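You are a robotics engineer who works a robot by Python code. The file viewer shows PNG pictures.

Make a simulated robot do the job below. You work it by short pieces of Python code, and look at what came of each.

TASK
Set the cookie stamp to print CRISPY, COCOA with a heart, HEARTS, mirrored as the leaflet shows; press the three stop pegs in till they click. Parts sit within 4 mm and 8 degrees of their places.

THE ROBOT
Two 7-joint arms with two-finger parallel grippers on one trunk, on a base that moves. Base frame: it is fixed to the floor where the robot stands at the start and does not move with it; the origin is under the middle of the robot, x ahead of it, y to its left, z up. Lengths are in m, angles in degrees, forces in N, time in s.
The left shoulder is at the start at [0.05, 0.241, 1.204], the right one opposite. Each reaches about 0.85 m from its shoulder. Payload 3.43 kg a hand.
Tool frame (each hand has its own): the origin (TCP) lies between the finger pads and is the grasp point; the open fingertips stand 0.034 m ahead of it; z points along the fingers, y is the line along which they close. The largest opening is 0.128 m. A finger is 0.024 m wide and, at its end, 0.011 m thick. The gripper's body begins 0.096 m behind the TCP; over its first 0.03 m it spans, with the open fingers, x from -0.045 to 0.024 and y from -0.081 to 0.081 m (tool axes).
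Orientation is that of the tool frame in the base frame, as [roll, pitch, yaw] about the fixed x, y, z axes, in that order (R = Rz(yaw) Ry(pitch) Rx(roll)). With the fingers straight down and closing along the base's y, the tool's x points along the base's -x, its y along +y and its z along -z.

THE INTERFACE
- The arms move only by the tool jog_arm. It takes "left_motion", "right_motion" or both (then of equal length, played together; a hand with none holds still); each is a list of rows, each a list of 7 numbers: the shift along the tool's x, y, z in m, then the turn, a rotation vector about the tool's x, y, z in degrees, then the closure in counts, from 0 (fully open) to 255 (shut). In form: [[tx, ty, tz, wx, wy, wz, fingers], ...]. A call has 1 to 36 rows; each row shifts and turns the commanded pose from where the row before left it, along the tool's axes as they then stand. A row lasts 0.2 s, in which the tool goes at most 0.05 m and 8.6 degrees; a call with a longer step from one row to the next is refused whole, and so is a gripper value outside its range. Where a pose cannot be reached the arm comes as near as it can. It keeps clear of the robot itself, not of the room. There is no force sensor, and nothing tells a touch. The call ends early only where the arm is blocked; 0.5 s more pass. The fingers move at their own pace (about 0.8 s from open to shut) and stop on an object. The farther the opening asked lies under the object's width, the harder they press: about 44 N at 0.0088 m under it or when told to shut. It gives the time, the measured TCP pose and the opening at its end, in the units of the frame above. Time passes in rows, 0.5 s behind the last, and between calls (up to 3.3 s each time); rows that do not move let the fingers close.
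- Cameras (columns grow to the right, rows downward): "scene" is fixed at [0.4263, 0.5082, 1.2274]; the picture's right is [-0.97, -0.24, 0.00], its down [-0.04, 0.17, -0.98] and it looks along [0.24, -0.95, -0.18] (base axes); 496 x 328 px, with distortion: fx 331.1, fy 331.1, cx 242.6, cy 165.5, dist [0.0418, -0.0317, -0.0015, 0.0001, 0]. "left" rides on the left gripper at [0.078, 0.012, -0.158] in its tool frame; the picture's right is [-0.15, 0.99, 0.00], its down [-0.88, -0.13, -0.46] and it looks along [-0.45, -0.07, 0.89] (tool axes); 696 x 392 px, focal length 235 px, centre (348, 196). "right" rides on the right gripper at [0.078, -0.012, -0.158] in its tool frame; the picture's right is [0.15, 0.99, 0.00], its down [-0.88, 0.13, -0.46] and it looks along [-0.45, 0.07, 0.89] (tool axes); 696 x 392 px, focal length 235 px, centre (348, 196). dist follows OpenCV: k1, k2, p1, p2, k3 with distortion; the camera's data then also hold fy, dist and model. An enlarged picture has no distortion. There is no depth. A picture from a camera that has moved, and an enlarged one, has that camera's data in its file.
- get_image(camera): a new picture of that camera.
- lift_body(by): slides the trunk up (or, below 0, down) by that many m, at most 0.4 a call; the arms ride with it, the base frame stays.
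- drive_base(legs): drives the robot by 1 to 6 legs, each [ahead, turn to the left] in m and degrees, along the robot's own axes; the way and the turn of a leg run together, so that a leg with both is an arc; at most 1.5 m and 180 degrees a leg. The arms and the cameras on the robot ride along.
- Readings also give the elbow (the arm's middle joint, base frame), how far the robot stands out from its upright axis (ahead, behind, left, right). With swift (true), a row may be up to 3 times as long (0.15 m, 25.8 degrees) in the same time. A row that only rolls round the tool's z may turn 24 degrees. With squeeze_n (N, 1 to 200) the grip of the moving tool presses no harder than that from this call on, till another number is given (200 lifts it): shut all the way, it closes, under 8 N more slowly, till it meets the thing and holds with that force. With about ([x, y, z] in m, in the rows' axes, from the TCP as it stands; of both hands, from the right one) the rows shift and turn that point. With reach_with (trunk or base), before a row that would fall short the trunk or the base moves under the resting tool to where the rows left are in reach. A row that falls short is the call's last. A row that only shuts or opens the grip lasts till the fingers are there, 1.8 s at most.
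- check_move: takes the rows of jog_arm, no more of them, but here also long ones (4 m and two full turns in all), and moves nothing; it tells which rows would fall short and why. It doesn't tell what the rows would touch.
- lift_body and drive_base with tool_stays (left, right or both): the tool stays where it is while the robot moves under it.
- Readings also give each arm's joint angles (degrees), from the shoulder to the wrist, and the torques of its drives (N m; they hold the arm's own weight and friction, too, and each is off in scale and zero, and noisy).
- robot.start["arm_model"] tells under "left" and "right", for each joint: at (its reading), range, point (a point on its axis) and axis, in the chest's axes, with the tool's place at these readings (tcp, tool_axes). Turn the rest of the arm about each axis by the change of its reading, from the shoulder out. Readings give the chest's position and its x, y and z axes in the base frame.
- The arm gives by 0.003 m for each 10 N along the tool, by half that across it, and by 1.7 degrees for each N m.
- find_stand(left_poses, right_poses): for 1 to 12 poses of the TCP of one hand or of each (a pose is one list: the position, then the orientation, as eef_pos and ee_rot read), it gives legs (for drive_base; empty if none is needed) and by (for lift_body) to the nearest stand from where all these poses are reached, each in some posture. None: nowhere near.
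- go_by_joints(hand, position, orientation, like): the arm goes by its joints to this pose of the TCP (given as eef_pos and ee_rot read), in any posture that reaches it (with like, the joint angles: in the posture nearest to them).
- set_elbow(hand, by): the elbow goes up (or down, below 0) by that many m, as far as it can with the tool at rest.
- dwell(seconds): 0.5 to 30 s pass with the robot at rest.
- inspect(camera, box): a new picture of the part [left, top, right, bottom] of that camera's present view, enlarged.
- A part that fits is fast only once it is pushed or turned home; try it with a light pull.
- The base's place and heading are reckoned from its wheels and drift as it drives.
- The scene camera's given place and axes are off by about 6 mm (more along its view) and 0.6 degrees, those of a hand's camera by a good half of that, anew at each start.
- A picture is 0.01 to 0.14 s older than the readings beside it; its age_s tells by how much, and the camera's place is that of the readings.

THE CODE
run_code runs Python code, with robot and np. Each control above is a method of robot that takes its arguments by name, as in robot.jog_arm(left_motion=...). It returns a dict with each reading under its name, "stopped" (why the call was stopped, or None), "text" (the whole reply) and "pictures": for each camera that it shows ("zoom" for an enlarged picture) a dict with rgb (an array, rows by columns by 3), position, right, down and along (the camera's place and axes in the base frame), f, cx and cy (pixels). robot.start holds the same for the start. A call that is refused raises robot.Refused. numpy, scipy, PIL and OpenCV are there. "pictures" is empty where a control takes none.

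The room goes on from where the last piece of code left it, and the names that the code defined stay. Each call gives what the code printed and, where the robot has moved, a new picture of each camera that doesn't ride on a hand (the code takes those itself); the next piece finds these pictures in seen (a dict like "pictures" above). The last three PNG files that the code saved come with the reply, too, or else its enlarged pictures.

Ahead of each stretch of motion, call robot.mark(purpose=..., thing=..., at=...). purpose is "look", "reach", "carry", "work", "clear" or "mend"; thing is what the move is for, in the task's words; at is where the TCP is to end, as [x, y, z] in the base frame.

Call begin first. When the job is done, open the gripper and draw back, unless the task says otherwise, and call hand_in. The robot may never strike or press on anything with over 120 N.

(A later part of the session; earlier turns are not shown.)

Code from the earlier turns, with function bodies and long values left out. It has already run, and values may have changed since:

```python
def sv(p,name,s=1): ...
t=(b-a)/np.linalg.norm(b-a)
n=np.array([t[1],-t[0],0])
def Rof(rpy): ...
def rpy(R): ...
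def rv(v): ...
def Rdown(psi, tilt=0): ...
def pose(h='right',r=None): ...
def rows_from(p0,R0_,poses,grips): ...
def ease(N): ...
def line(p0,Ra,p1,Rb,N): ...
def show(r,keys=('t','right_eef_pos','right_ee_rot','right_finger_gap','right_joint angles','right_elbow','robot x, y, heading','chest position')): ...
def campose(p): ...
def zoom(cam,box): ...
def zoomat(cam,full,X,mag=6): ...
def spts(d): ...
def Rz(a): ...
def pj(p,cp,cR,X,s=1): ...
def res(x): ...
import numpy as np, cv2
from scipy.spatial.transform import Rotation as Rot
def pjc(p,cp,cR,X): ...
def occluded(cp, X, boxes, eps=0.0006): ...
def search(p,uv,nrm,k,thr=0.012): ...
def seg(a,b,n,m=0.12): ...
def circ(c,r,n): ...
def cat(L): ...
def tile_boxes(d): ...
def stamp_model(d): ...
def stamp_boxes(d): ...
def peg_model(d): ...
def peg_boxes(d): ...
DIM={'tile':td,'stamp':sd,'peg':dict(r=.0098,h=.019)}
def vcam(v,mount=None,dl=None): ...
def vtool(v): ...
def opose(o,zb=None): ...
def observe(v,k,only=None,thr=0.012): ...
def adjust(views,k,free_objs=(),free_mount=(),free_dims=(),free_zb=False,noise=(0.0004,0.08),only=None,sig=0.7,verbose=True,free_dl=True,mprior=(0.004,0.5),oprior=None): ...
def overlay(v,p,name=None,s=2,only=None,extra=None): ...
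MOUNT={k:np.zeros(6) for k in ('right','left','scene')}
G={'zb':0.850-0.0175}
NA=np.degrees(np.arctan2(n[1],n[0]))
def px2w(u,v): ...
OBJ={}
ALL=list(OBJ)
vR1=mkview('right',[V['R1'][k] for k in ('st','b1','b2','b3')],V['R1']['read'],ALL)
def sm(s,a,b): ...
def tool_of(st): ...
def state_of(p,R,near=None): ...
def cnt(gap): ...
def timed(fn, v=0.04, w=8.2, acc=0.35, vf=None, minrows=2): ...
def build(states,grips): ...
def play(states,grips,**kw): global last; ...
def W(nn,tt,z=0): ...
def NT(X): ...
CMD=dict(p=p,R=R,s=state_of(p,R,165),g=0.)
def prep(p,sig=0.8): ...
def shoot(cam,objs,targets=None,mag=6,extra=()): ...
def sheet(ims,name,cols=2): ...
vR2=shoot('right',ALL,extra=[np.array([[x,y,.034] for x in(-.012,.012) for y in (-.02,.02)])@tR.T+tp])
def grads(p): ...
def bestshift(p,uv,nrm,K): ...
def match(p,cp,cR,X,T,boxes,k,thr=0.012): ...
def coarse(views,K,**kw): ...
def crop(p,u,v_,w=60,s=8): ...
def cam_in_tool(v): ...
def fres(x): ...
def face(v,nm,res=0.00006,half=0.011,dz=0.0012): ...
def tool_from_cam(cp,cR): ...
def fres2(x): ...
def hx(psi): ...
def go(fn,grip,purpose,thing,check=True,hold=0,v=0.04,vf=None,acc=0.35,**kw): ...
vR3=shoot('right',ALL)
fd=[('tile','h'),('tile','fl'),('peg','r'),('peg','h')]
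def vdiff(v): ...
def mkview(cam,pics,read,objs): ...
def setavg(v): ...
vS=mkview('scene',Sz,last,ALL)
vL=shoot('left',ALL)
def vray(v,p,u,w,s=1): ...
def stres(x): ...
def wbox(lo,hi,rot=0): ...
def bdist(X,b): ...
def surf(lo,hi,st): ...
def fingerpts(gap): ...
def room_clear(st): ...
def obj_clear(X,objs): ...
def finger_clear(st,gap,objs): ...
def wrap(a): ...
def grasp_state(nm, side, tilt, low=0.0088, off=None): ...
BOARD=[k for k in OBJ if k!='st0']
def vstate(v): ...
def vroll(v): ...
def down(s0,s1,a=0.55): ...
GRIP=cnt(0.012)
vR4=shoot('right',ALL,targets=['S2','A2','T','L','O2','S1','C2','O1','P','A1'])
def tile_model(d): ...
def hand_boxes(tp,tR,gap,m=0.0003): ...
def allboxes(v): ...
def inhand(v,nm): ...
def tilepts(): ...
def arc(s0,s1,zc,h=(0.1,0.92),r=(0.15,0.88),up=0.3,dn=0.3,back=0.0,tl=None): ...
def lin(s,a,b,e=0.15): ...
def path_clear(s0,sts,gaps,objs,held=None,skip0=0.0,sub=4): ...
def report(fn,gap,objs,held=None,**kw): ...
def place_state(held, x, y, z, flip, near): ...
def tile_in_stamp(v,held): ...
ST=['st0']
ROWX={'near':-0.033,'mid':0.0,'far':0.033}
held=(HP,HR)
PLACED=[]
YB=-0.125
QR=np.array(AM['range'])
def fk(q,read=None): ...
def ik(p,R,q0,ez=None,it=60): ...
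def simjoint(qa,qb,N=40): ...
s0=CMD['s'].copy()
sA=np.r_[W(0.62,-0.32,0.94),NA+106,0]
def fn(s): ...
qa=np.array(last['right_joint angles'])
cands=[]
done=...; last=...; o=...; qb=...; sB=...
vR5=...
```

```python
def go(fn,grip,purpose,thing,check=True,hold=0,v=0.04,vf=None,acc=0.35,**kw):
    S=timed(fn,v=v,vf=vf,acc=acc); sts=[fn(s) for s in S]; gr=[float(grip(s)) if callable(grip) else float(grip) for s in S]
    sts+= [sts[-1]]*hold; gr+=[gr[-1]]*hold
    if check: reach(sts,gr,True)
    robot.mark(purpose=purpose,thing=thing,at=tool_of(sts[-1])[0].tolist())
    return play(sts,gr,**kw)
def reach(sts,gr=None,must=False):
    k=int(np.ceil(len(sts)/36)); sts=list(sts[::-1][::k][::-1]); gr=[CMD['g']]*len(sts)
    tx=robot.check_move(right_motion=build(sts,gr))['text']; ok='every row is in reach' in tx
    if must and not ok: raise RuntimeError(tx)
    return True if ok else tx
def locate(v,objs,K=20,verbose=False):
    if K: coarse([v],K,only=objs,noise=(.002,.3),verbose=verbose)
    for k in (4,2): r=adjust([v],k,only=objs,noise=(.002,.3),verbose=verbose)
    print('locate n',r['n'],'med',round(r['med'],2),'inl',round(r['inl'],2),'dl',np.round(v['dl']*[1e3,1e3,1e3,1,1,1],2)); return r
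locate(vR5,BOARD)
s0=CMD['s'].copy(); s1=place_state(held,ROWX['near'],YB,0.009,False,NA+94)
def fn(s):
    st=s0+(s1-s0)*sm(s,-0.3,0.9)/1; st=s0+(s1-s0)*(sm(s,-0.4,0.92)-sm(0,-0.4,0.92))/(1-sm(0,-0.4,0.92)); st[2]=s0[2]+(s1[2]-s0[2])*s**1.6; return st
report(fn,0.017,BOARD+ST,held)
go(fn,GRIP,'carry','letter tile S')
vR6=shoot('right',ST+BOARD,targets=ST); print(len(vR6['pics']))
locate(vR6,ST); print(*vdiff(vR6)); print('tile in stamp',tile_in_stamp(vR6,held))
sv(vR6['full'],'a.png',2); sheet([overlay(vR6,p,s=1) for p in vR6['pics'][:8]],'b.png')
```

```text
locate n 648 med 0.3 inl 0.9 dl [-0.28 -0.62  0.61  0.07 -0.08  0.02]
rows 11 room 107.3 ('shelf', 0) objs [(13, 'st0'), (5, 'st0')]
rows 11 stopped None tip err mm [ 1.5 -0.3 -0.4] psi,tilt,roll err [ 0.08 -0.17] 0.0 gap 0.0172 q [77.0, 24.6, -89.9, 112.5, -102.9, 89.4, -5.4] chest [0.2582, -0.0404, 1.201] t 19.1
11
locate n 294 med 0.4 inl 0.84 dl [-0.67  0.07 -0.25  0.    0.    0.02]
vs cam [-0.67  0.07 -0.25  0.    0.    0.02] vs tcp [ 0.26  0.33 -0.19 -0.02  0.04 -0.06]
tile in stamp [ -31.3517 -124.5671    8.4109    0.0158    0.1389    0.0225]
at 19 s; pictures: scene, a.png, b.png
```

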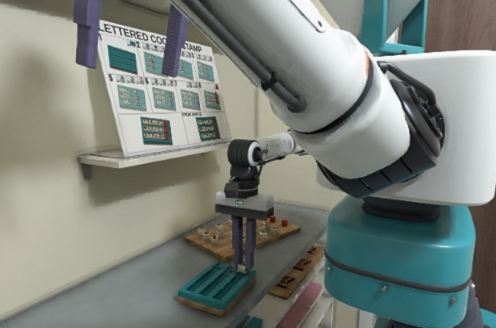

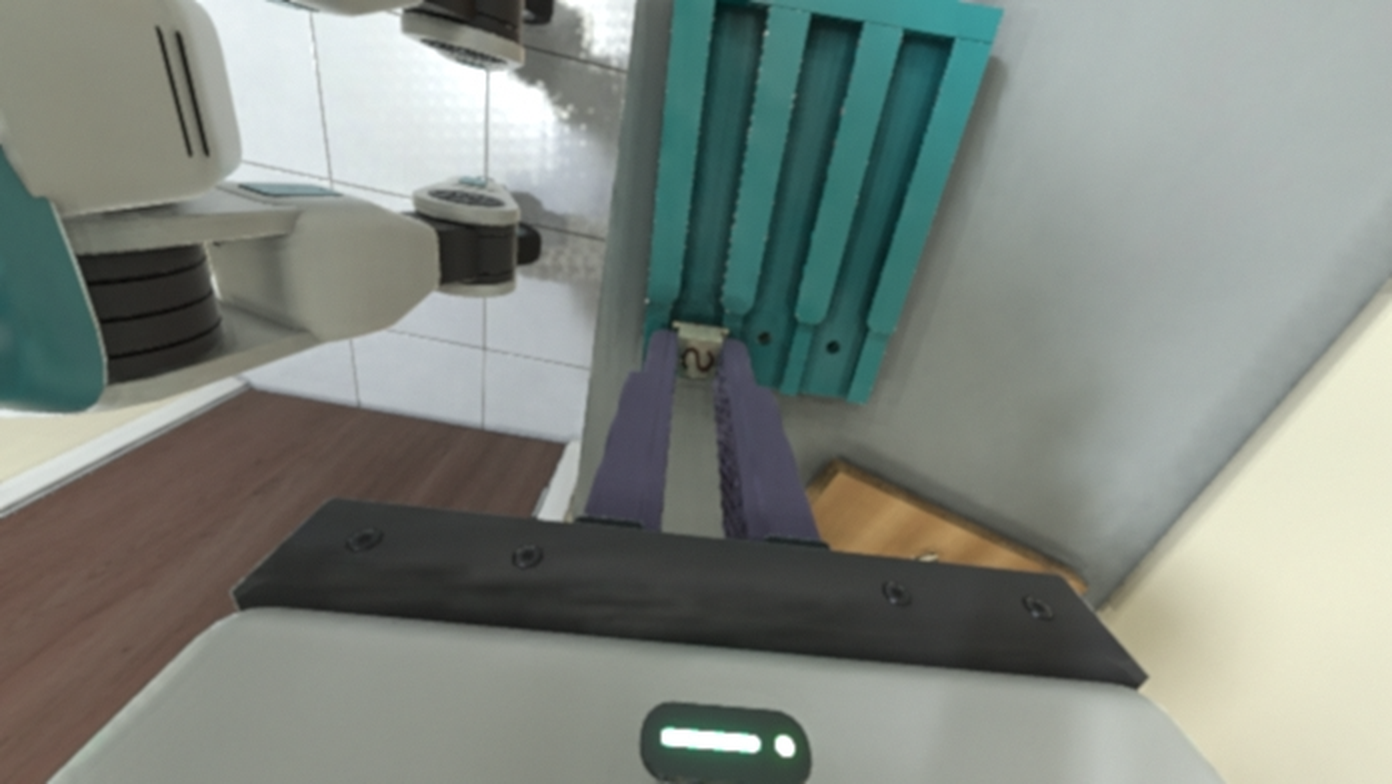

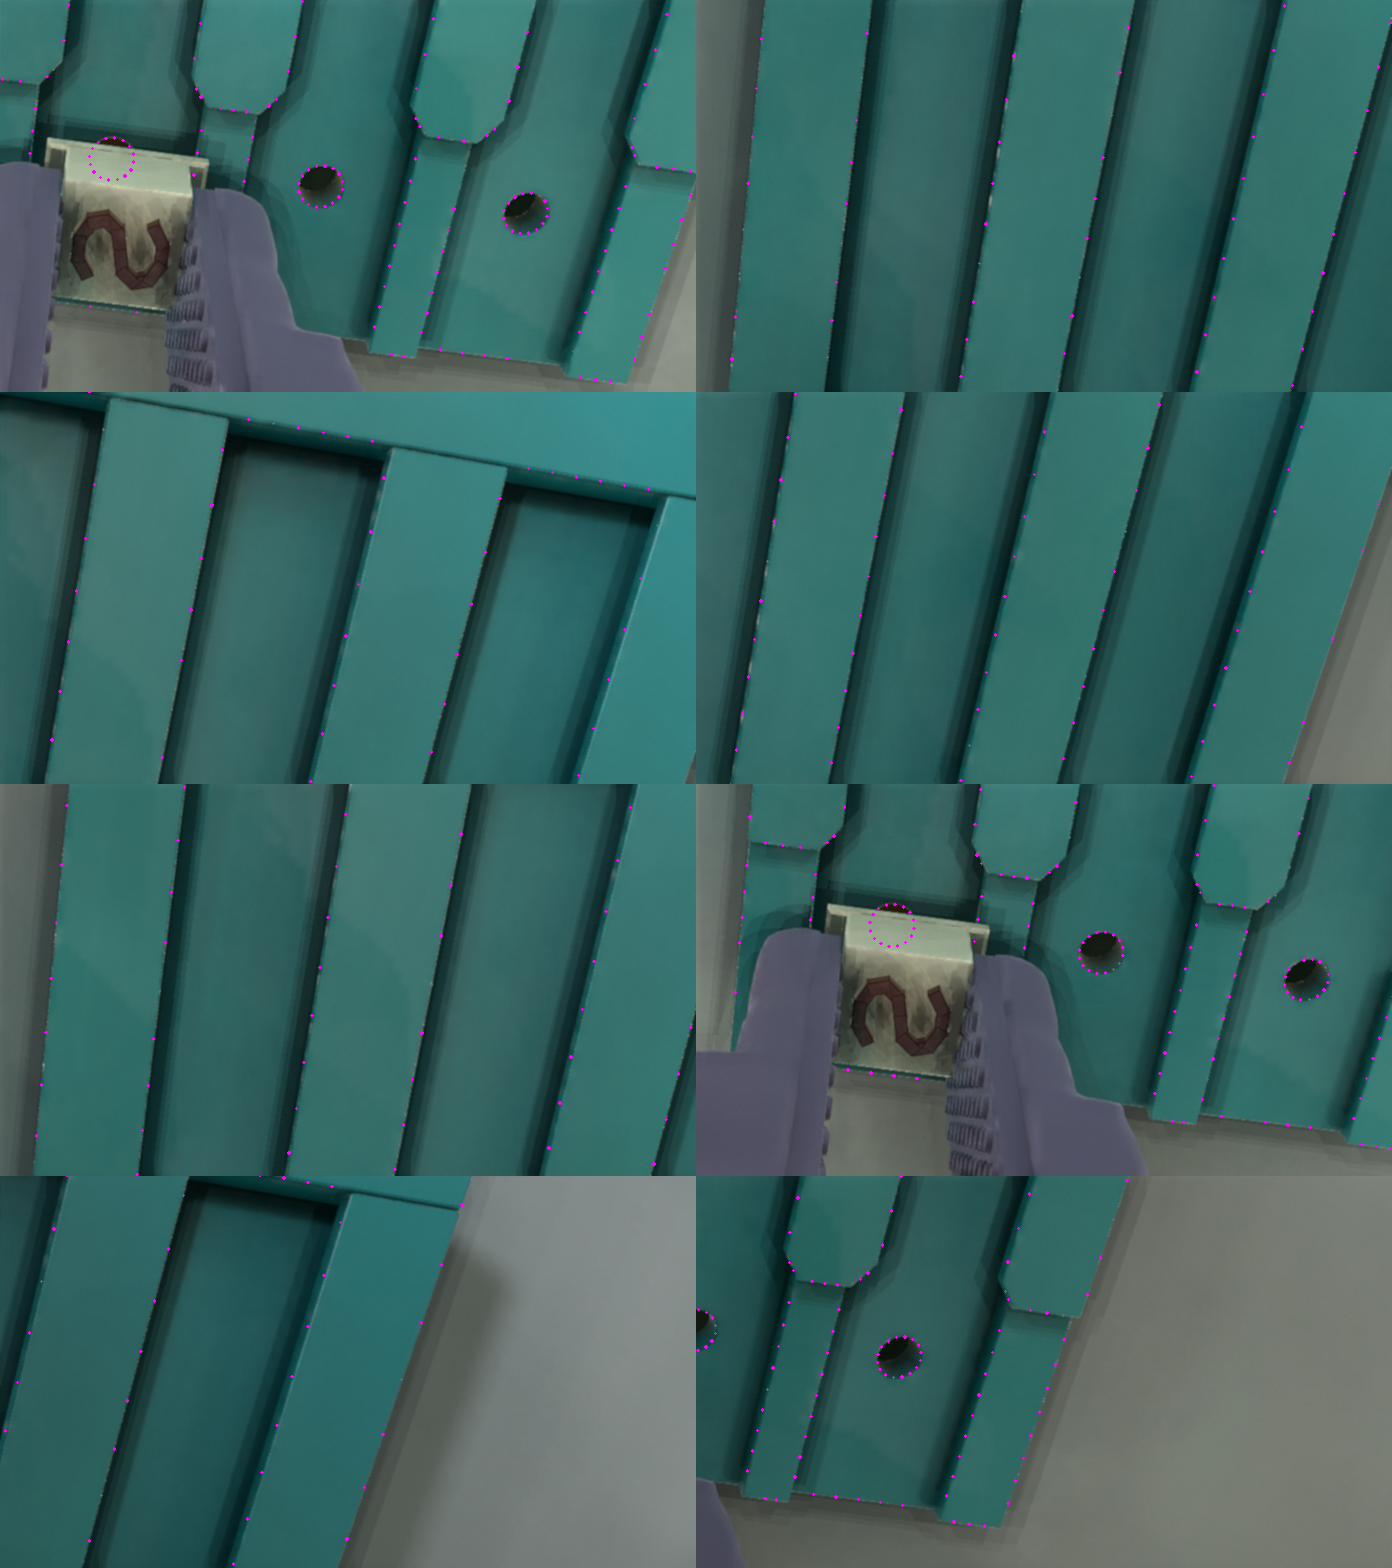

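```python
vR4['objs']=[k for k in vR4['objs'] if k!='S2h']
AV=[vR1,vR2,vR3,vR4,vR5,vR6,vS,vL]
fds=[('stamp',k) for k in ('P','g','w','Ll','Lt','W','Lh','rh','e','ht','hw','cx','cw')]
for k in (3,2): cv=adjust(AV,k,free_objs=ALL,free_mount=['right','left','scene'],free_zb=True,free_dims=fd+[('tile','hf')]+fds,noise=(0.0006,0.1))
print(MOUNT,G,OBJ['st0'],cv[('o','st0')]); print({kd:{k:round(x*1000,2) for k,x in d.items()} for kd,d in DIM.items()})
for v in AV[:6]: print(*vdiff(v))
def refit_held(v,held,pic=None,free=True,name=None):
    tp,tR=vtool(v); c_=tp+tR@held[0]; R=tR@held[1]; e=Rot.from_matrix(R).as_euler('ZYX',degrees=True)
    OBJ['_h']=dict(kind='tile',q=np.r_[c_,e[0],e[2],e[1]]); q0=OBJ['_h']['q'].copy()
    pic=pic or zoomat('right',v['full'],c_+[0,0,0.008]); w=dict(v); w['objs']=['_h']; w['pics']=[pic]
    for k in (5,2): r=adjust([w],k,only=['_h'],free_objs=['_h'],free_dl=False,verbose=False,oprior={'_h':(q0,np.array([.001,.001,.0002,.5,.3,.3]))})
    hp,hr=inhand(v,'_h'); print('held shift mm',np.round((hp-held[0])*1000,2),'turn',np.round(OBJ['_h']['q'][3:]-q0[3:],2),'n',r['n'],'med',round(r['med'],2))
    if name: overlay(w,pic,name,s=2)
    return hp,hr
h2=refit_held(vR6,held,name='a.png')
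print(tile_in_stamp(vR6,held),tile_in_stamp(vR6,h2))
```

```text
k 3 n 9818 med|r| 0.274 inl 0.87
k 2 n 9667 med|r| 0.264 inl 0.9
{'right': array([ 0.0008, -0.0047, -0.002 ,  0.0944, -0.1827,  0.2966]), 'left': array([ 0.0032,  0.0042, -0.0016, -0.1759,  0.0997,  0.2101]), 'scene': array([ 0.0071, -0.0045, -0.0102, -0.0001,  0.1886,  0.1247])} {'zb': 0.8352474689521404} {'kind': 'stamp', 'q': array([  0.6501,  -0.0734,   0.8436, -13.0362])} [0.0005 0.0005 0.0006 0.0727]
{'tile': {'a': 9.0, 'b': 9.0, 'h': 16.14, 'fl': 12.05, 'hf': 1.73}, 'stamp': {'P': 33.03, 'g': 9.55, 'w': 12.63, 'Ll': 108.32, 'cx': 4.0, 'cw': 3.02, 'Lt': 146.06, 'e': 9.81, 'W': 55.94, 'ht': 6.56, 'hw': 3.97, 'Lh': 120.57, 'rh': 3.48}, 'peg': {'r': 10.19, 'h': 18.56}}
vs cam [ 0.34 -0.01 -0.22 -0.05 -0.05  0.03] vs tcp [ 0.27  0.02 -0.3  -0.05 -0.04  0.01]
vs cam [-0.09  0.51  0.17 -0.01 -0.02 -0.  ] vs tcp [-0.02  0.08  0.23 -0.11 -0.06  0.09]
vs cam [ 0.13 -0.05 -0.21 -0.01  0.03 -0.07] vs tcp [ 0.69  0.6  -0.23 -0.07  0.05 -0.07]
vs cam [-0.12 -0.6  -0.14  0.02  0.05  0.02] vs tcp [-0.09  0.29 -0.29 -0.01  0.04  0.07]
vs cam [-0.03 -0.28  0.57  0.02 -0.07 -0.  ] vs tcp [ 0.94  0.72  0.5  -0.1  -0.07  0.01]
vs cam [-0.26  0.36 -0.28  0.    0.01  0.  ] vs tcp [ 0.66  0.63 -0.21 -0.02  0.05 -0.08]
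held shift mm [-0.02  0.01 -0.02] turn [-0.02  0.03 -0.01] n 40 med 0.3
[ -31.3965 -124.493     8.5441    0.0108    0.1386    0.0367] [ -31.3848 -124.5145    8.5615    0.0424    0.1309    0.0183]
at 19 s; pictures: a.png
```

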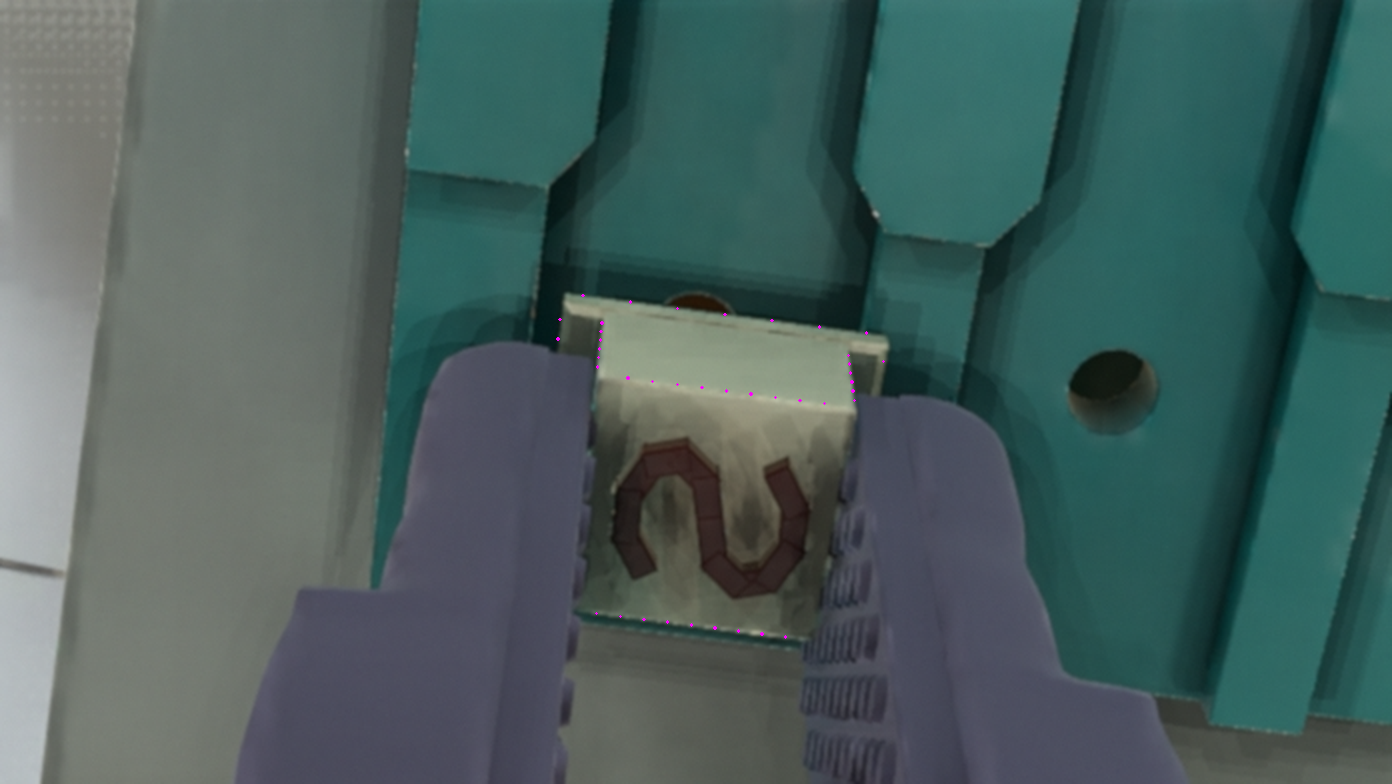

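```python
def sdelta(d):
    c_,R=opose(OBJ[ST[0]]); return np.r_[R@(np.array(d[:3])/1000),d[3] if len(d)>3 else 0,0]
cur=tile_in_stamp(vR6,held); s0=CMD['s'].copy(); s1=s0+sdelta([-33.03-cur[0],-123.5-cur[1],0.9-cur[2]])
go(down(s0,s1,0.35),GRIP,'carry','letter tile S',v=0.004,acc=0.5)
def stampview(mag=5):
    v=shoot('right',ST+PLACED,targets=ST,mag=mag); locate(v,ST+PLACED,K=12); return v
vR7=stampview(); print(tile_in_stamp(vR7,held)); h2=refit_held(vR7,held,name='a.png')
c_,R=opose(OBJ['st0']); Sfull=robot.get_image(camera='scene')['pictures']['scene']
def sz(X,mag=8):
    cp,cR=vcam(vS); u,w=pjc(Sfull,cp,cR,np.atleast_2d(X))[0]; a,b=248/mag,164/mag; return zoom('scene',[u-a,w-b,u+a,w+b])
sv(sz(c_+R@[-.033,-.123,.005],10),'b.png',2)
```

```text
rows 4 stopped None tip err mm [-0.7  0.1 -0.9] psi,tilt,roll err [ 0.08 -0.17] 0.0 gap 0.0172 q [76.3, 24.4, -90.5, 112.6, -103.9, 88.9, -4.9] chest [0.2582, -0.0403, 1.201] t 20.3
locate n 297 med 0.3 inl 0.93 dl [ 1.39 -0.34  0.42 -0.02 -0.06  0.1 ]
[ -33.7063 -123.1701    1.6788    0.0974    0.1477    0.1635]
held shift mm [-0.07  0.04 -0.01] turn [-0.06  0.02 -0.02] n 40 med 0.33
at 20 s; pictures: scene, a.png, b.png
```

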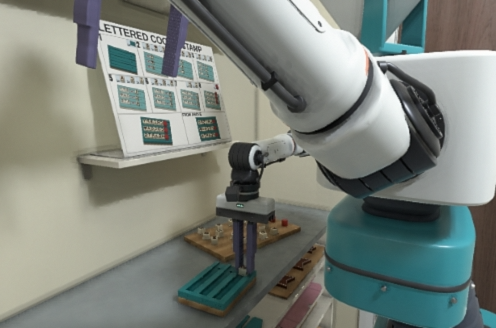

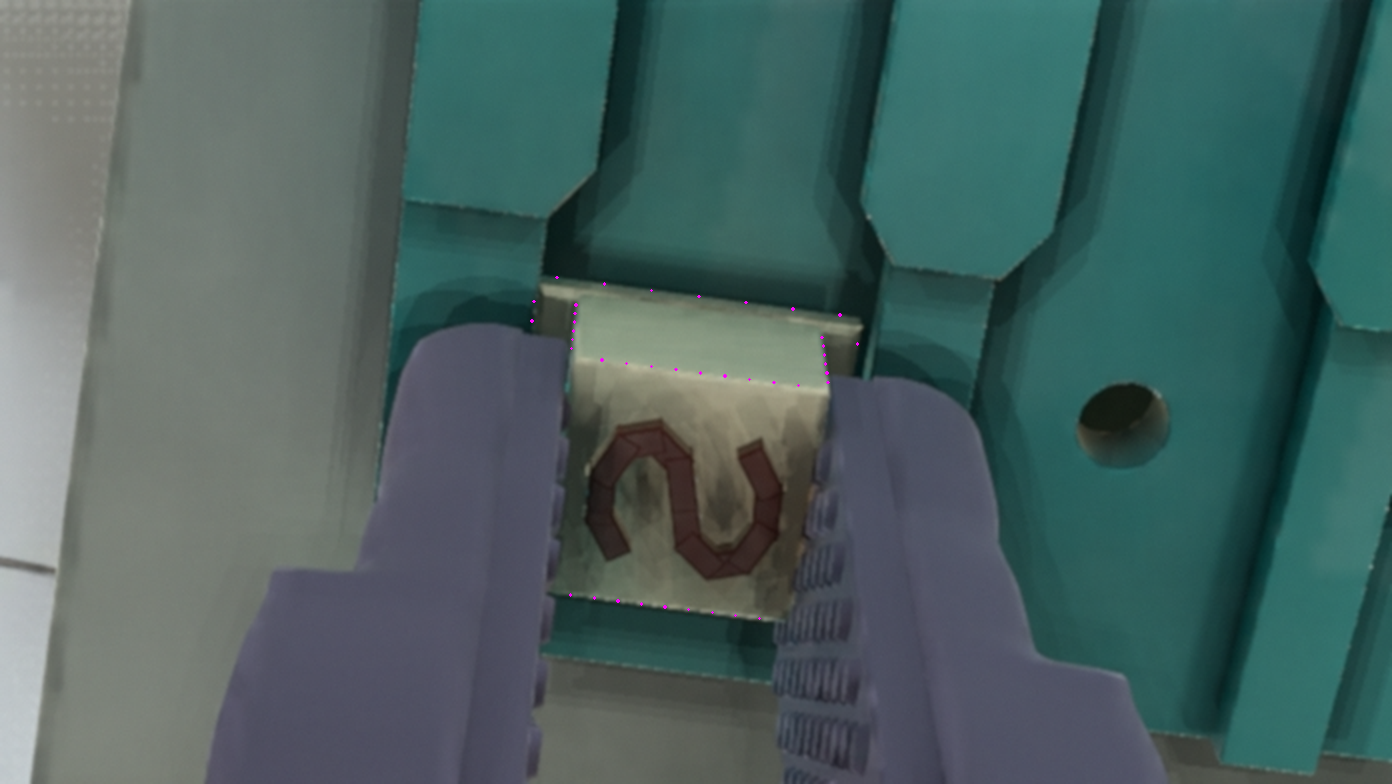

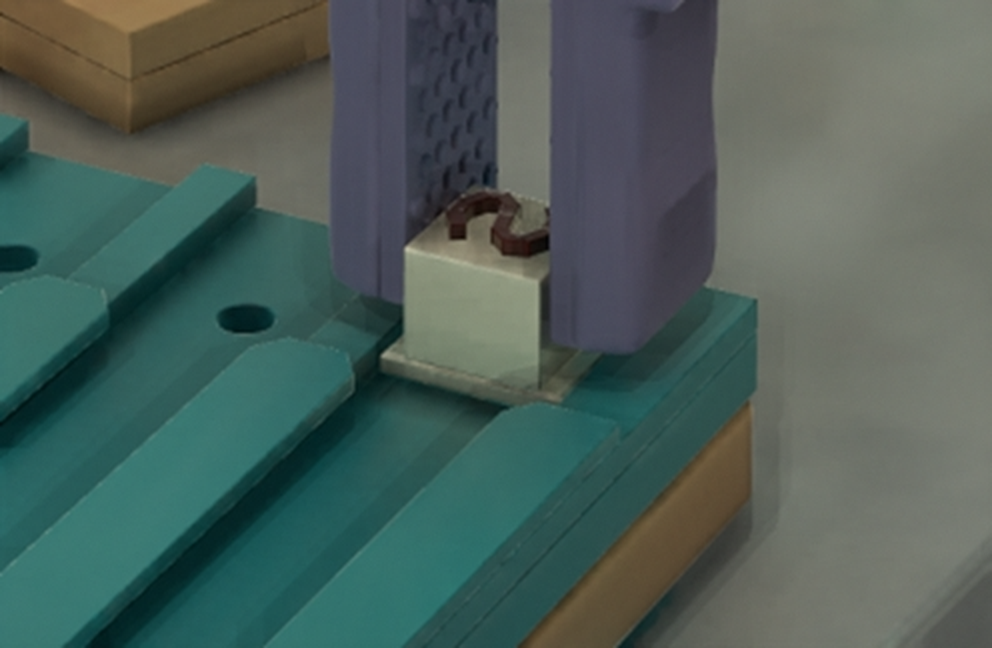

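```python
def slide_fn(s0,d,lead=5.0):
    # d: mm in the stamp's axes; x and z are made up within the first few mm
    a=min(1,lead/max(abs(d[1]),1e-6))
    return lambda s:s0+sdelta([d[0]*min(1,s/a),d[1]*s,d[2]*min(1,s/a),(d[3] if len(d)>3 else 0)*min(1,s/a)])
cur=tile_in_stamp(vR7,held); s0=CMD['s'].copy(); d=[-33.03-cur[0],-65-cur[1],0.8-cur[2],-cur[5]]
fn=slide_fn(s0,d,3.0)
go(fn,GRIP,'work','slide letter tile S along its channel',vf=lambda s:0.005 if s*d[1]<12 else 0.014,acc=0.6)
vR8=stampview(); print(tile_in_stamp(vR8,held)); h2=refit_held(vR8,held,name='a.png')
def stampmoved():
    q0=OBJ[ST[0]]['q'].copy(); c_,R=opose(OBJ[ST[0]])
    v=mkview('scene',[zoom('scene',[175,258,257,312])],last,ST+PLACED); OBJ['_s']=dict(kind='stamp',q=q0.copy()); v['objs']=['_s']+PLACED
    for k in (8,4,2): r=adjust([v],k,only=['_s'],free_objs=['_s'],verbose=False,oprior={'_s':(q0,np.array([.01,.01,1e-5,5]))})
    d=OBJ['_s']['q']-q0; print('stamp moved (its axes) mm',np.round(R.T@d[:3]*1000,2),'deg',round(d[3],2),'inl',round(r['inl'],2)); return v
v_=stampmoved(); sv(v_['pics'][0],'b.png',2)
```

```text
rows 8 stopped None tip err mm [-0.5  0.2 -0.3] psi,tilt,roll err [ 0.24 -0.07] 0.0 gap 0.0172 q [76.1, 13.5, -90.5, 105.2, -104.0, 89.8, -1.6] chest [0.2582, -0.0403, 1.201] t 22.2
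locate n 214 med 0.29 inl 0.95 dl [ 0.48 -0.55  0.76 -0.08  0.02  0.38]
[-33.0549 -65.4368   1.417    0.0558  -0.029    0.43  ]
held shift mm [-0.29  0.03 -0.02] turn [-0.06  0.01 -0.02] n 37 med 0.43
stamp moved (its axes) mm [ 0.22  0.48 -0.  ] deg -0.45 inl 0.97
at 22 s; pictures: scene, a.png, b.png
```

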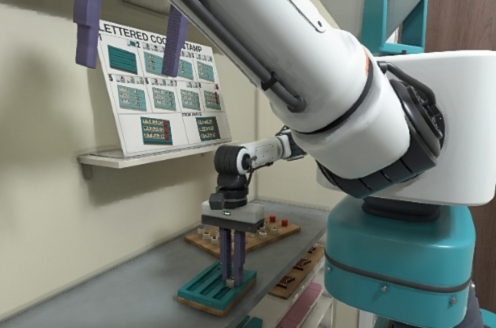

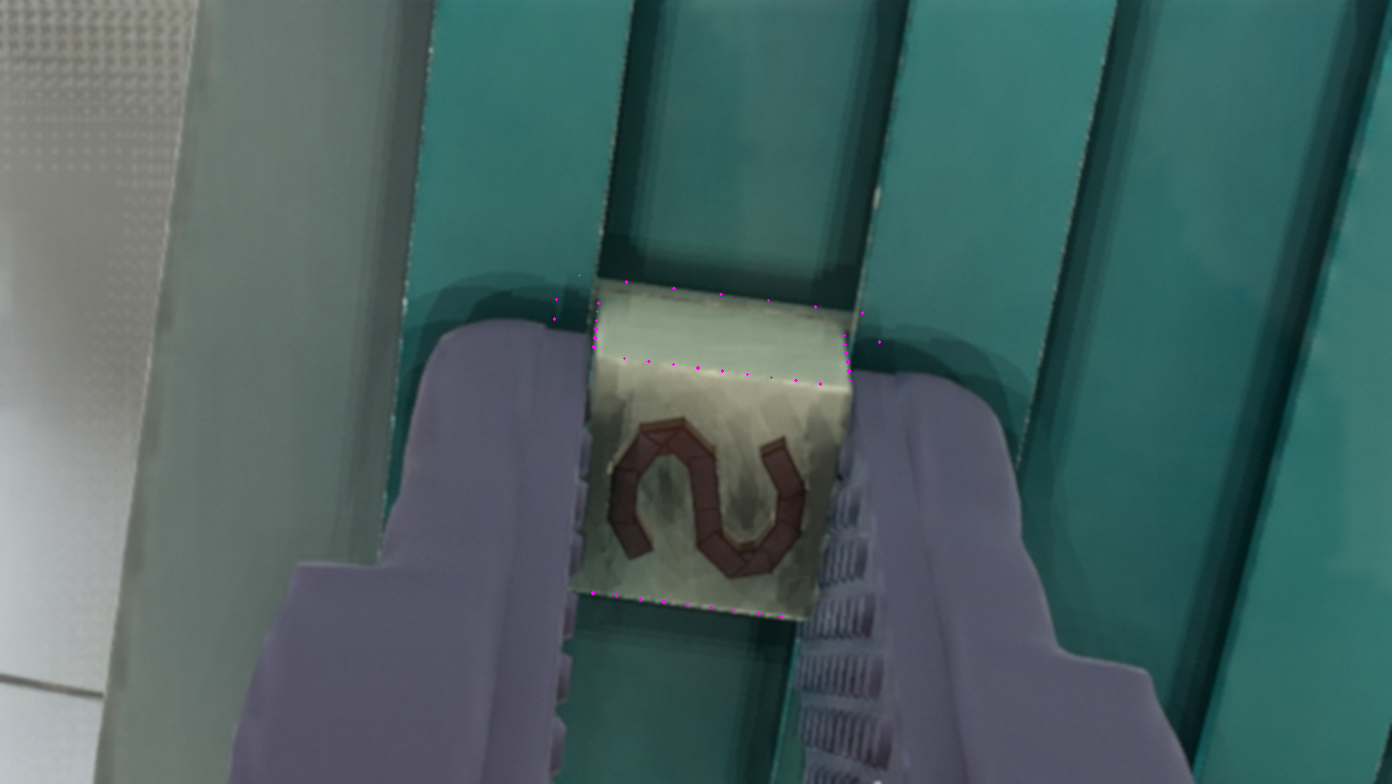

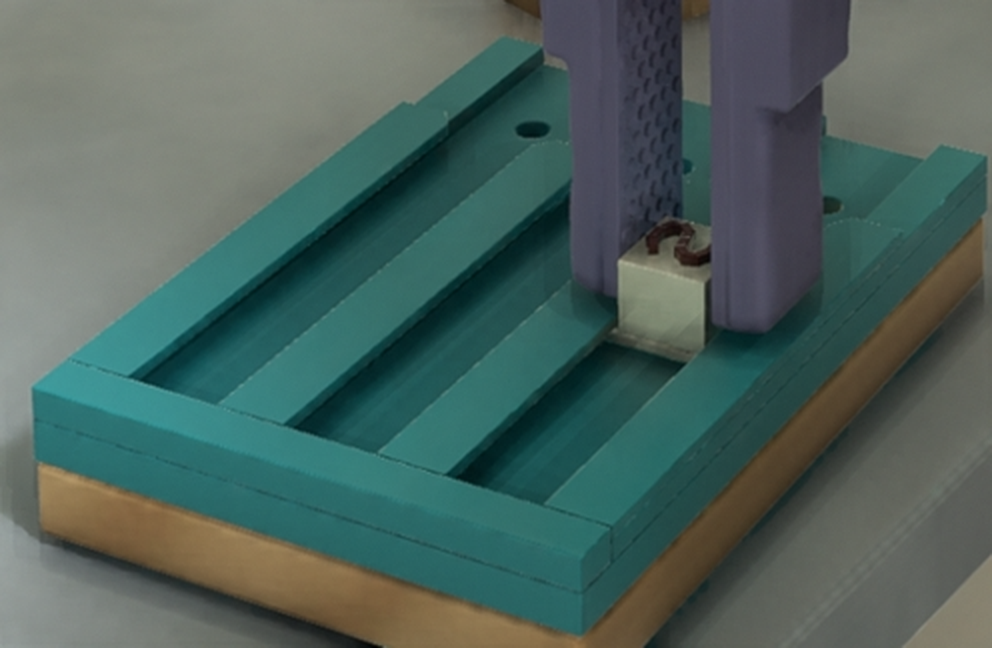

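```python
def newstamp(q):
    nm='st%d'%(int(ST[0][2:])+1); OBJ[nm]=dict(kind='stamp',q=np.array(q,float)); old=ST[0]; ST[0]=nm
    for k in PLACED: seat(k)
    return old
def seat(k):
    c_,R=opose(OBJ[ST[0]]); x,y,fl=OBJ[k]['in']; OBJ[k]['q']=np.r_[c_+R@[x,y,0],OBJ[ST[0]]['q'][3]-90+fl]; OBJ[k]['onboard']=False
old=newstamp(OBJ['_s']['q']); vR8['objs']=list(ST); vR8['dl']*=0; locate(vR8,ST,K=12); held=h2
cur=tile_in_stamp(vR8,held); print(cur)
s0=CMD['s'].copy(); d=[-33.03-cur[0],-9.4-cur[1],0.6-cur[2],-cur[5]]
fn=slide_fn(s0,d,15.0)
go(fn,GRIP,'work','slide letter tile S along its channel',vf=lambda s:0.014 if (1-s)*d[1]>8 else 0.005,acc=0.6)
v_=stampmoved()
vR9=stampview(); print(tile_in_stamp(vR9,held)); h2=refit_held(vR9,held,name='a.png'); sv(v_['pics'][0],'b.png',2)
```

```text
locate n 214 med 0.29 inl 0.95 dl [ 0.34  0.21  0.78 -0.05  0.02 -0.05]
[-33.0228 -65.7378   1.4498   0.051   -0.0218   0.3903]
rows 7 stopped None tip err mm [-0.2  0.8 -1. ] psi,tilt,roll err [ 0.03 -0.17] 0.0 gap 0.0172 q [75.9, 3.1, -90.7, 96.2, -104.2, 89.9, 0.4] chest [0.2582, -0.0403, 1.201] t 23.9
stamp moved (its axes) mm [-0.04  0.   -0.  ] deg 0.03 inl 0.95
locate n 120 med 0.48 inl 0.89 dl [ 0.03 -0.41  1.02  0.02 -0.08  0.01]
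[-33.2216  -9.9951  -0.065    0.084    0.132   -0.0335]
held shift mm [-0.33  0.04  0.01] turn [-0.02 -0.01  0.02] n 31 med 0.36
at 24 s; pictures: scene, a.png, b.png
```

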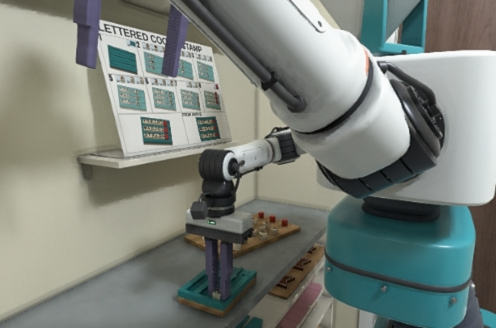

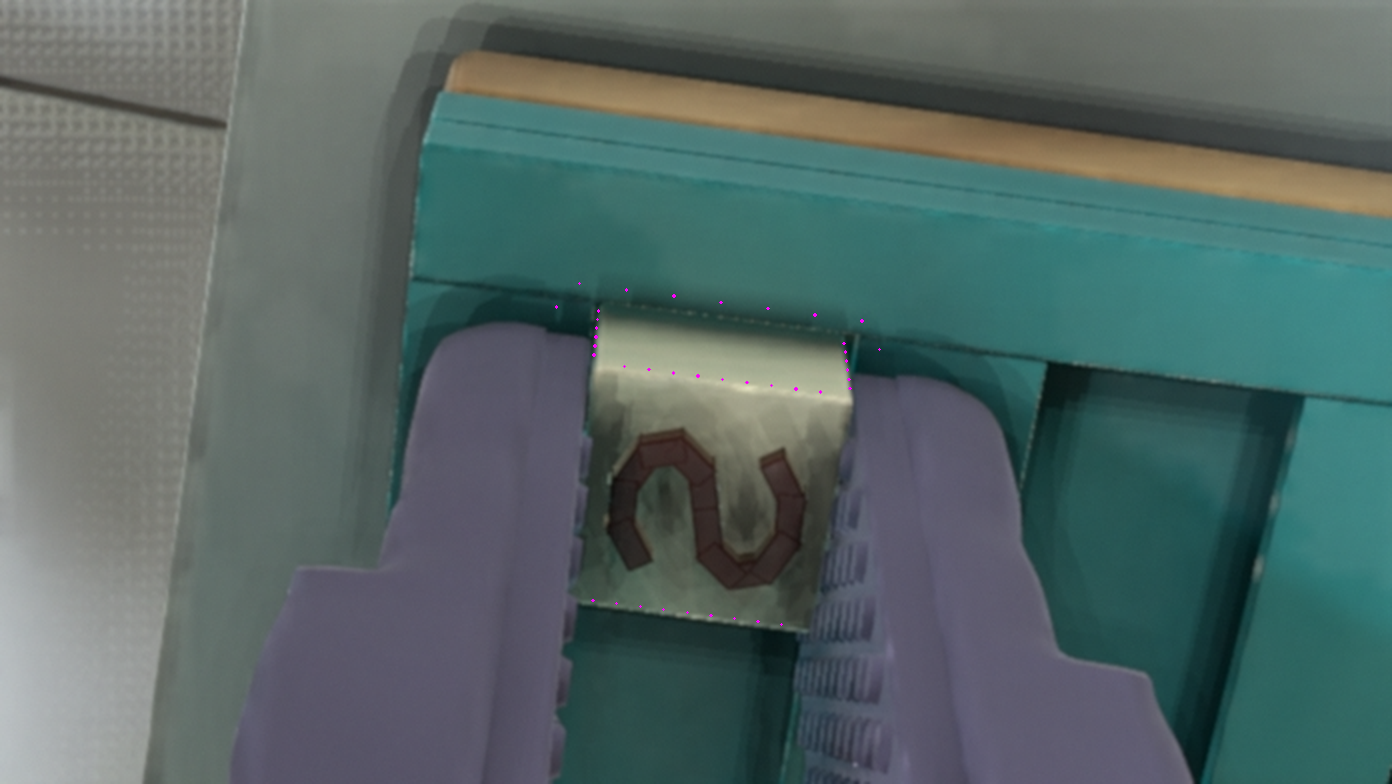

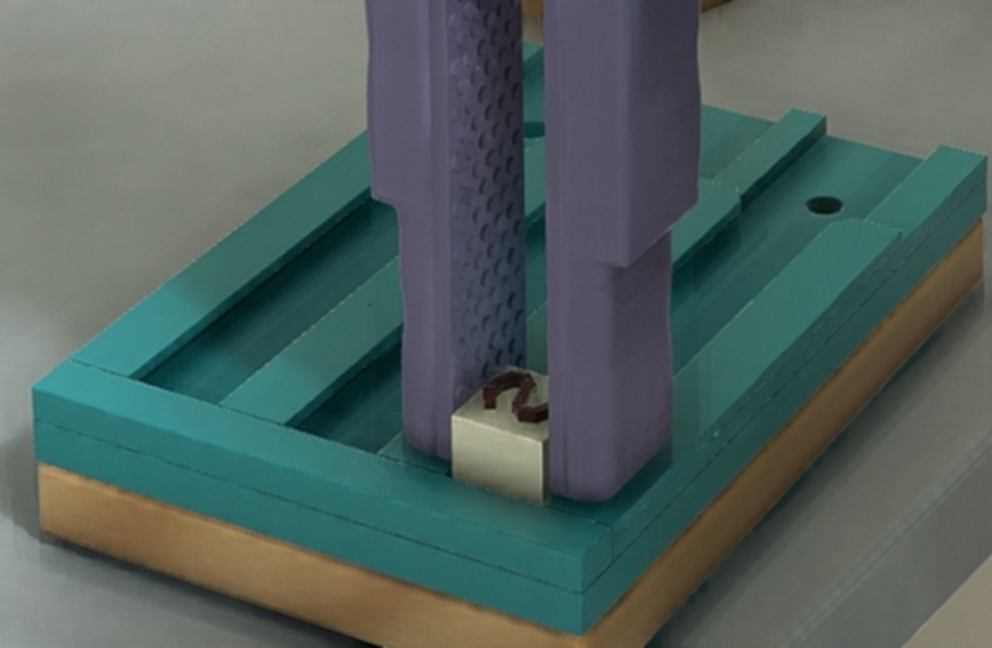

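```python
def swivel_scan(st,ezs=(1.05,1.1,1.15,1.2,1.25,1.3,1.34,1.38)):
    q=np.array([80,30,-90,85,-90,80,-(st[3]-NA-50)]); q,e=ik(*tool_of(st),q,1.2); res={}
    for seq in ([z for z in ezs if z>=1.2],[z for z in ezs if z<1.2][::-1]):
        qq=q.copy()
        for ez in seq:
            qq,e=ik(*tool_of(st),qq,ez); ok=((qq[:6]>QR[:6,0])&(qq[:6]<QR[:6,1])).all() and e<1e-3
            res[ez]=f'{qq[6]:.0f}' if ok else f'({qq[6]:.0f})'
    return ' '.join(res[z] for z in ezs)
print('elbow z 1.05 1.1 1.15 1.2 1.25 1.3 1.34 1.38')
for k,side,tl in [('HT',0,34),('Y',180,1),('Y',0,-21),('P',0,19),('P',180,-19),('E',180,12),('C3',180,0),('C3',0,0),('C2',0,12),('C2',180,17),('R2',180,7),('R2',0,0),('R1',0,33),('A1',180,4),('C1',180,23),('H',270,32)]:
    st=grasp_state(k,side,tl); print(k,side,round(st[3]-NA),tl,':',swivel_scan(st))
for nm,x,y in (('midbay',0,-.125),('midend',0,-.009),('farbay',.033,-.125),('farend',.033,-.009),('near5',-.033,-.081)):
    st=place_state(held,x,y,0,False,NA+94)
    for ps,tl in ((-180,-21),(-180,0),(-180,12),(-180,19),(-180,34),(-180,42)): print(nm,ps,tl,':',swivel_scan(st+[0,0,0,ps,tl]))
```

```text
elbow z 1.05 1.1 1.15 1.2 1.25 1.3 1.34 1.38
HT 0 -120 34 : 133 134 131 124 107 (70) (51) (49)
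Y 180 198 1 : -193 -186 -183 -183 -187 (-207) (-224) (-225)
Y 0 18 -21 : -5 -0 3 4 2 (-10) (-68) (-87)
P 0 -106 19 : 130 132 132 130 124 (109) (73) (61)
P 180 74 -19 : -50 -48 -48 -50 -56 (-71) (-106) (-109)
E 180 -145 12 : 189 194 198 199 199 194 (176) (129)
C3 180 -119 0 : 173 177 180 181 180 177 (168) (127)
C3 0 61 0 : -7 -3 -0 1 0 -3 (-12) (-53)
C2 0 106 12 : -74 -67 -63 -60 -59 (-61) (-69) (-97)
C2 180 -74 17 : 87 90 90 86 79 (60) (39) (39)
R2 180 -11 7 : 56 59 61 61 58 52 (39) (17)
R2 0 169 0 : -120 -116 -113 -112 -113 -116 (-123) (-165)
R1 0 123 33 : -75 -65 -58 -53 -50 (-51) (-61) (-48)
A1 180 118 4 : -76 -71 -68 -66 -66 -70 (-81) (-102)
C1 180 144 23 : -110 -102 -96 -90 -86 (-83) (-86) (-104)
H 270 154 32 : -106 -96 -88 -82 -75 (-69) (-64) (-62)
midbay -180 -21 : (166) 172 175 176 175 171 160 (141)
midbay -180 0 : 164 168 171 172 172 170 164 (140)
midbay -180 12 : 159 163 165 166 166 163 155 (119)
midbay -180 19 : 155 158 160 161 160 155 (142) (78)
midbay -180 34 : 143 144 144 141 134 (107) (52) (17)
midbay -180 42 : 134 133 130 122 101 (54) (20) (12)
midend -180 -21 : (159) 168 172 172 (168) (147) (151) (151)
midend -180 0 : 167 173 175 176 175 169 156 (135)
midend -180 12 : 167 171 174 175 174 169 155 (106)
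midend -180 19 : 166 170 172 173 172 166 146 (69)
midend -180 34 : 159 162 163 163 158 127 (47) (28)
midend -180 42 : 152 154 154 150 126 (40) (21) (15)
farbay -180 -21 : (158) 165 168 170 168 163 (143) (149)
farbay -180 0 : 158 162 165 166 165 162 153 (115)
farbay -180 12 : 154 157 159 160 158 154 142 (81)
farbay -180 19 : 151 153 155 154 152 144 (126) (61)
farbay -180 34 : 139 140 138 134 124 (95) (51) (27)
farbay -180 42 : 130 129 124 115 94 (54) (21) (16)
farend -180 -21 : (148) 160 165 165 (159) (148) (150) (151)
farend -180 0 : 160 166 169 169 167 160 (135) (135)
farend -180 12 : 161 165 167 168 165 158 137 (96)
farend -180 19 : 160 163 165 165 162 153 (125) (77)
farend -180 34 : 153 155 155 153 143 106 (49) (31)
farend -180 42 : 146 146 144 136 108 (50) (30) (22)
near5 -180 -21 : (173) 179 181 182 181 176 (163) (143)
near5 -180 0 : 173 177 179 181 181 179 174 153
near5 -180 12 : 169 173 175 177 178 176 171 (142)
near5 -180 19 : 166 169 172 174 174 173 165 (99)
near5 -180 34 : 155 157 159 160 158 140 (38) (14)
near5 -180 42 : 145 147 147 143 125 (37) (10) (5)
at 24 s; pictures: none, as the robot has not moved
```

```python
vR10=stampview(); print(tile_in_stamp(vR9,held),tile_in_stamp(vR10,held)); print(campose(vR9['pics'][0])[0],campose(vR10['pics'][0])[0],vR9['pics'][0]['age_s'],vR10['pics'][0]['age_s'])
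code9=r'''
import itertools
def arc2(s0,s1,zc,wt,wn,wr,wl,up,dn,lean0=0.0,lean1=0.0):
    d=s1-s0; dt=d[:3]@t; dn_=d[:3]@n
    def fn(s):
        a=min(1,s/up); b=min(1,(1-s)/dn); st=s0.copy()
        st[:3]=s0[:3]+t*dt*sm(s,*wt)+n*dn_*sm(s,*wn)
        st[2]=zc-(zc-s0[2])*(1-a)**2-(zc-s1[2])*(1-b)**2
        st[3]=s0[3]+d[3]*lin(s,*wr); st[4]=s0[4]+d[4]*lin(s,*wl)
        return st
    return fn
def plan_path(s0,s1,zc,gap,objs,held=None,room=0.013,obj=0.004):
    turn=abs(s1[3]-s0[3]); up=dn=0.3 if turn<70 else (0.22 if turn<140 else 0.16); a=up*0.42; b=1-dn*0.25
    C=[]
    for wn in ((a,b),(a,0.7),(0.3,b),(a,0.5),(0.5,b),(a*0.6,0.35),(0.62,b+0.03)):
        for wr in ((a,b),(a+0.12,b),(a,b-0.12),(a+0.25,b),(a,b-0.25)):
            for wl in (((a,b),(0.4,b-0.05),(a,0.5),(0.55,b-0.1),(a,0.3)) if abs(s1[4]-s0[4])>0.5 else ((a,b),)):
                cost=abs(wn[1]-wn[0]-(b-a))+3*abs(wr[1]-wr[0]-(b-a))*(0.3+turn/100)+0.7*abs(wl[1]-wl[0]-(b-a))
                C.append((cost,wn,wr,wl))
    C.sort(key=lambda c:c[0]); best=None; lim=min(room,room_clear(s0)[0]-0.001,room_clear(s1)[0]-0.001)
    for cost,wn,wr,wl in C:
        fn=arc2(s0,s1,zc,(a,b),wn,wr,wl,up,dn); rc=min(room_clear(fn(s))[0] for s in np.linspace(0,1,41))
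        if best is None or rc>best[0]: best=(rc,fn,(wn,wr,wl))
        if rc>=lim: best=(rc,fn,(wn,wr,wl)); break
    print('path',np.round(best[2],2).tolist(),'room',round(best[0]*1000,1))
    return best[1]
def hover_of(tg,dz=0.02):
    return tg+np.r_[hx(tg[3])*dz*np.tan(np.radians(tg[4]))*0.7+[0,0,dz],0,0]
'''
open('/workdir/runs/start0/mot3.py','w').write(code9); exec(code9)
for tl in (33,34,35,36,38):
    tg=grasp_state('HT',0,tl); print(tl,room_clear(tg),room_clear(tg+[0,0,0.024,0,0]),room_clear(hover_of(tg)),room_clear(tg+[0,0,0.04,0,0]),finger_clear(tg,0.027,[k for k in BOARD if k!='HT']))
```

```text
locate n 120 med 0.49 inl 0.91 dl [ 0.03 -0.41  1.02  0.02 -0.08  0.01]
[-33.2216  -9.9951  -0.065    0.084    0.132   -0.0335] [-33.222   -9.9926  -0.0618   0.0808   0.1335  -0.0346]
[ 0.6227 -0.0023  1.0429] [ 0.6227 -0.0023  1.0429] 0.051 0.051
33 (np.float64(0.01602716713407714), 'shelf') (np.float64(0.008665923143967573), 'shelf') (np.float64(0.01797675299125749), 'shelf') (np.float64(0.0030717839866711105), 'shelf') (np.float64(0.011077139546339777), 'N')
34 (np.float64(0.02029887872282797), 'shelf') (np.float64(0.012456727364518264), 'shelf') (np.float64(0.022221224178876467), 'shelf') (np.float64(0.0062272856098818975), 'shelf') (np.float64(0.0111036862050441), 'N')
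35 (np.float64(0.024598831903725596), 'shelf') (np.float64(0.01631670174389687), 'shelf') (np.float64(0.02651974213184198), 'shelf') (np.float64(0.009636628737304314), 'shelf') (np.float64(0.011143774493289035), 'N')
36 (np.float64(0.028923073541231845), 'shelf') (np.float64(0.02023473388684388), 'shelf') (np.float64(0.03061363278394083), 'shelf') (np.float64(0.012935140298969475), 'shelf') (np.float64(0.011195326729490347), 'N')
38 (np.float64(0.03763138771473659), 'shelf') (np.float64(0.028041473385212474), 'shelf') (np.float64(0.038923180483775924), 'shelf') (np.float64(0.018890561605099436), 'shelf') (np.float64(0.01125593719691747), 'N')
at 24 s; pictures: 167_zoom.png, 168_zoom.png
```

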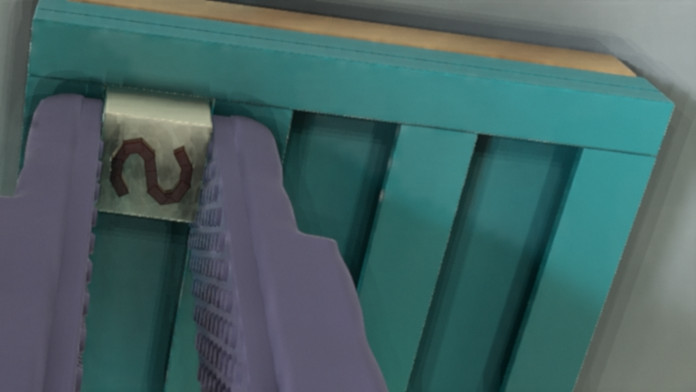

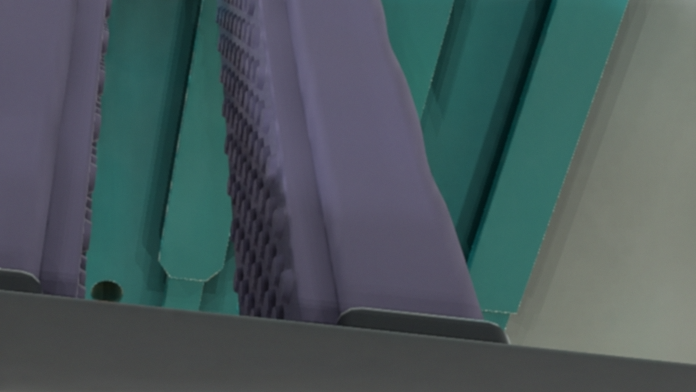

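```python
NAME={'HT':'heart tile','peg1':'stop peg','peg2':'stop peg','peg3':'stop peg'}
def label(nm): return NAME.get(nm,'letter tile '+nm[0])
REL=cnt(0.0215); OPEN=cnt(0.027)
def release(nm,v,held,flip=0):
    cur=tile_in_stamp(v,held); OBJ[nm+'p']=dict(kind='tile',q=np.zeros(4)); OBJ[nm+'p']['in']=[cur[0]/1000,cur[1]/1000,flip]; PLACED.append(nm+'p'); seat(nm+'p')
    robot.mark(purpose='clear',thing=label(nm),at=CMD['p'].tolist()); play([CMD['s']],[REL])
def plan_hover(tg,gap=0.027,zc=0.888,dz=0.02):
    s0=CMD['s'].copy(); s1=hover_of(tg,dz); g0=0.128*(1-CMD['g']/255)
    fn=plan_path(s0,s1,zc,gap,None); gf=lambda s:g0 if s<0.3 else gap
    rc,prof=report(fn,gf,BOARD+ST+PLACED); S=timed(fn); print(reach([fn(s) for s in S]+[tg]))
    return fn,(lambda s:CMD['g'] if s<0.3 else cnt(gap))
release('S2',vR9,h2)
tg=grasp_state('HT',0,35); fn,gf=plan_hover(tg)
```

```text
rows 1 stopped None tip err mm [-0.2  0.8 -1.1] psi,tilt,roll err [ 0.03 -0.17] 0.0 gap 0.0215 q [75.9, 3.1, -90.7, 96.3, -104.2, 89.9, 0.4] chest [0.2582, -0.0403, 1.201] t 24.5
path [[0.62, 0.99], [0.07, 0.96], [0.07, 0.96]] room 24.0
rows 30 room 24.9 ('shelf', 28) objs [(1, 'S2p'), (6, 'S2p'), (23, 'S2p'), (26, 'S2p'), (26, 'S2p'), (27, 'S2p'), (28, 'P'), (28, 'P'), (25, 'P'), (20, 'HT'), (13, 'HT')]
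True
at 25 s; pictures: scene
```

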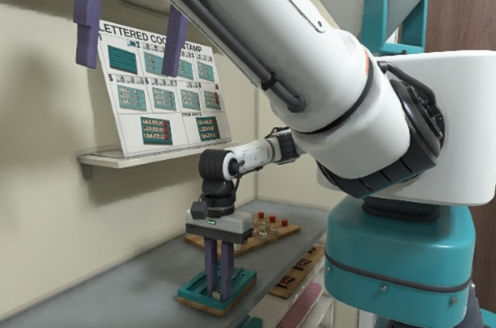

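```python
def near_objs(nm,k=8):
    c0=OBJ[nm]['q'][:2]; return sorted(BOARD,key=lambda o:np.linalg.norm(OBJ[o]['q'][:2]-c0))[:k]
def boardview(nm,k=9,excl=()):
    v=shoot('right',BOARD,targets=near_objs(nm,k),mag=5); locate(v,[o for o in BOARD if o not in excl],K=16); return v
go(fn,gf,'reach',label('HT'))
vh=boardview('HT',12); print((vstate(vh)-CMD['s'])*[1e3,1e3,1e3,1,1],vroll(vh))
sv(vh['full'],'a.png',2); overlay(vh,zoomat('right',vh['full'],opose(OBJ['HT'])[0]+[0,0,.01],5),'b.png')
sv(zoom('scene',[170,110,330,260]),'c.png',3)
```

```text
rows 30 stopped None tip err mm [-2.1  1.3 -0.3] psi,tilt,roll err [-0.01  0.  ] -0.25 gap 0.0275 q [61.9, 56.8, -68.4, 79.8, -79.6, 58.8, 133.1] chest [0.257, -0.0404, 1.2029] t 31.0
locate n 778 med 0.32 inl 0.86 dl [ 0.51  0.83  0.72  0.1  -0.02  0.  ]
[-0.57    1.2716  0.2658 -0.0036  0.1336] -0.20796122172281326
at 31 s; pictures: scene, a.png, b.png, c.png
```

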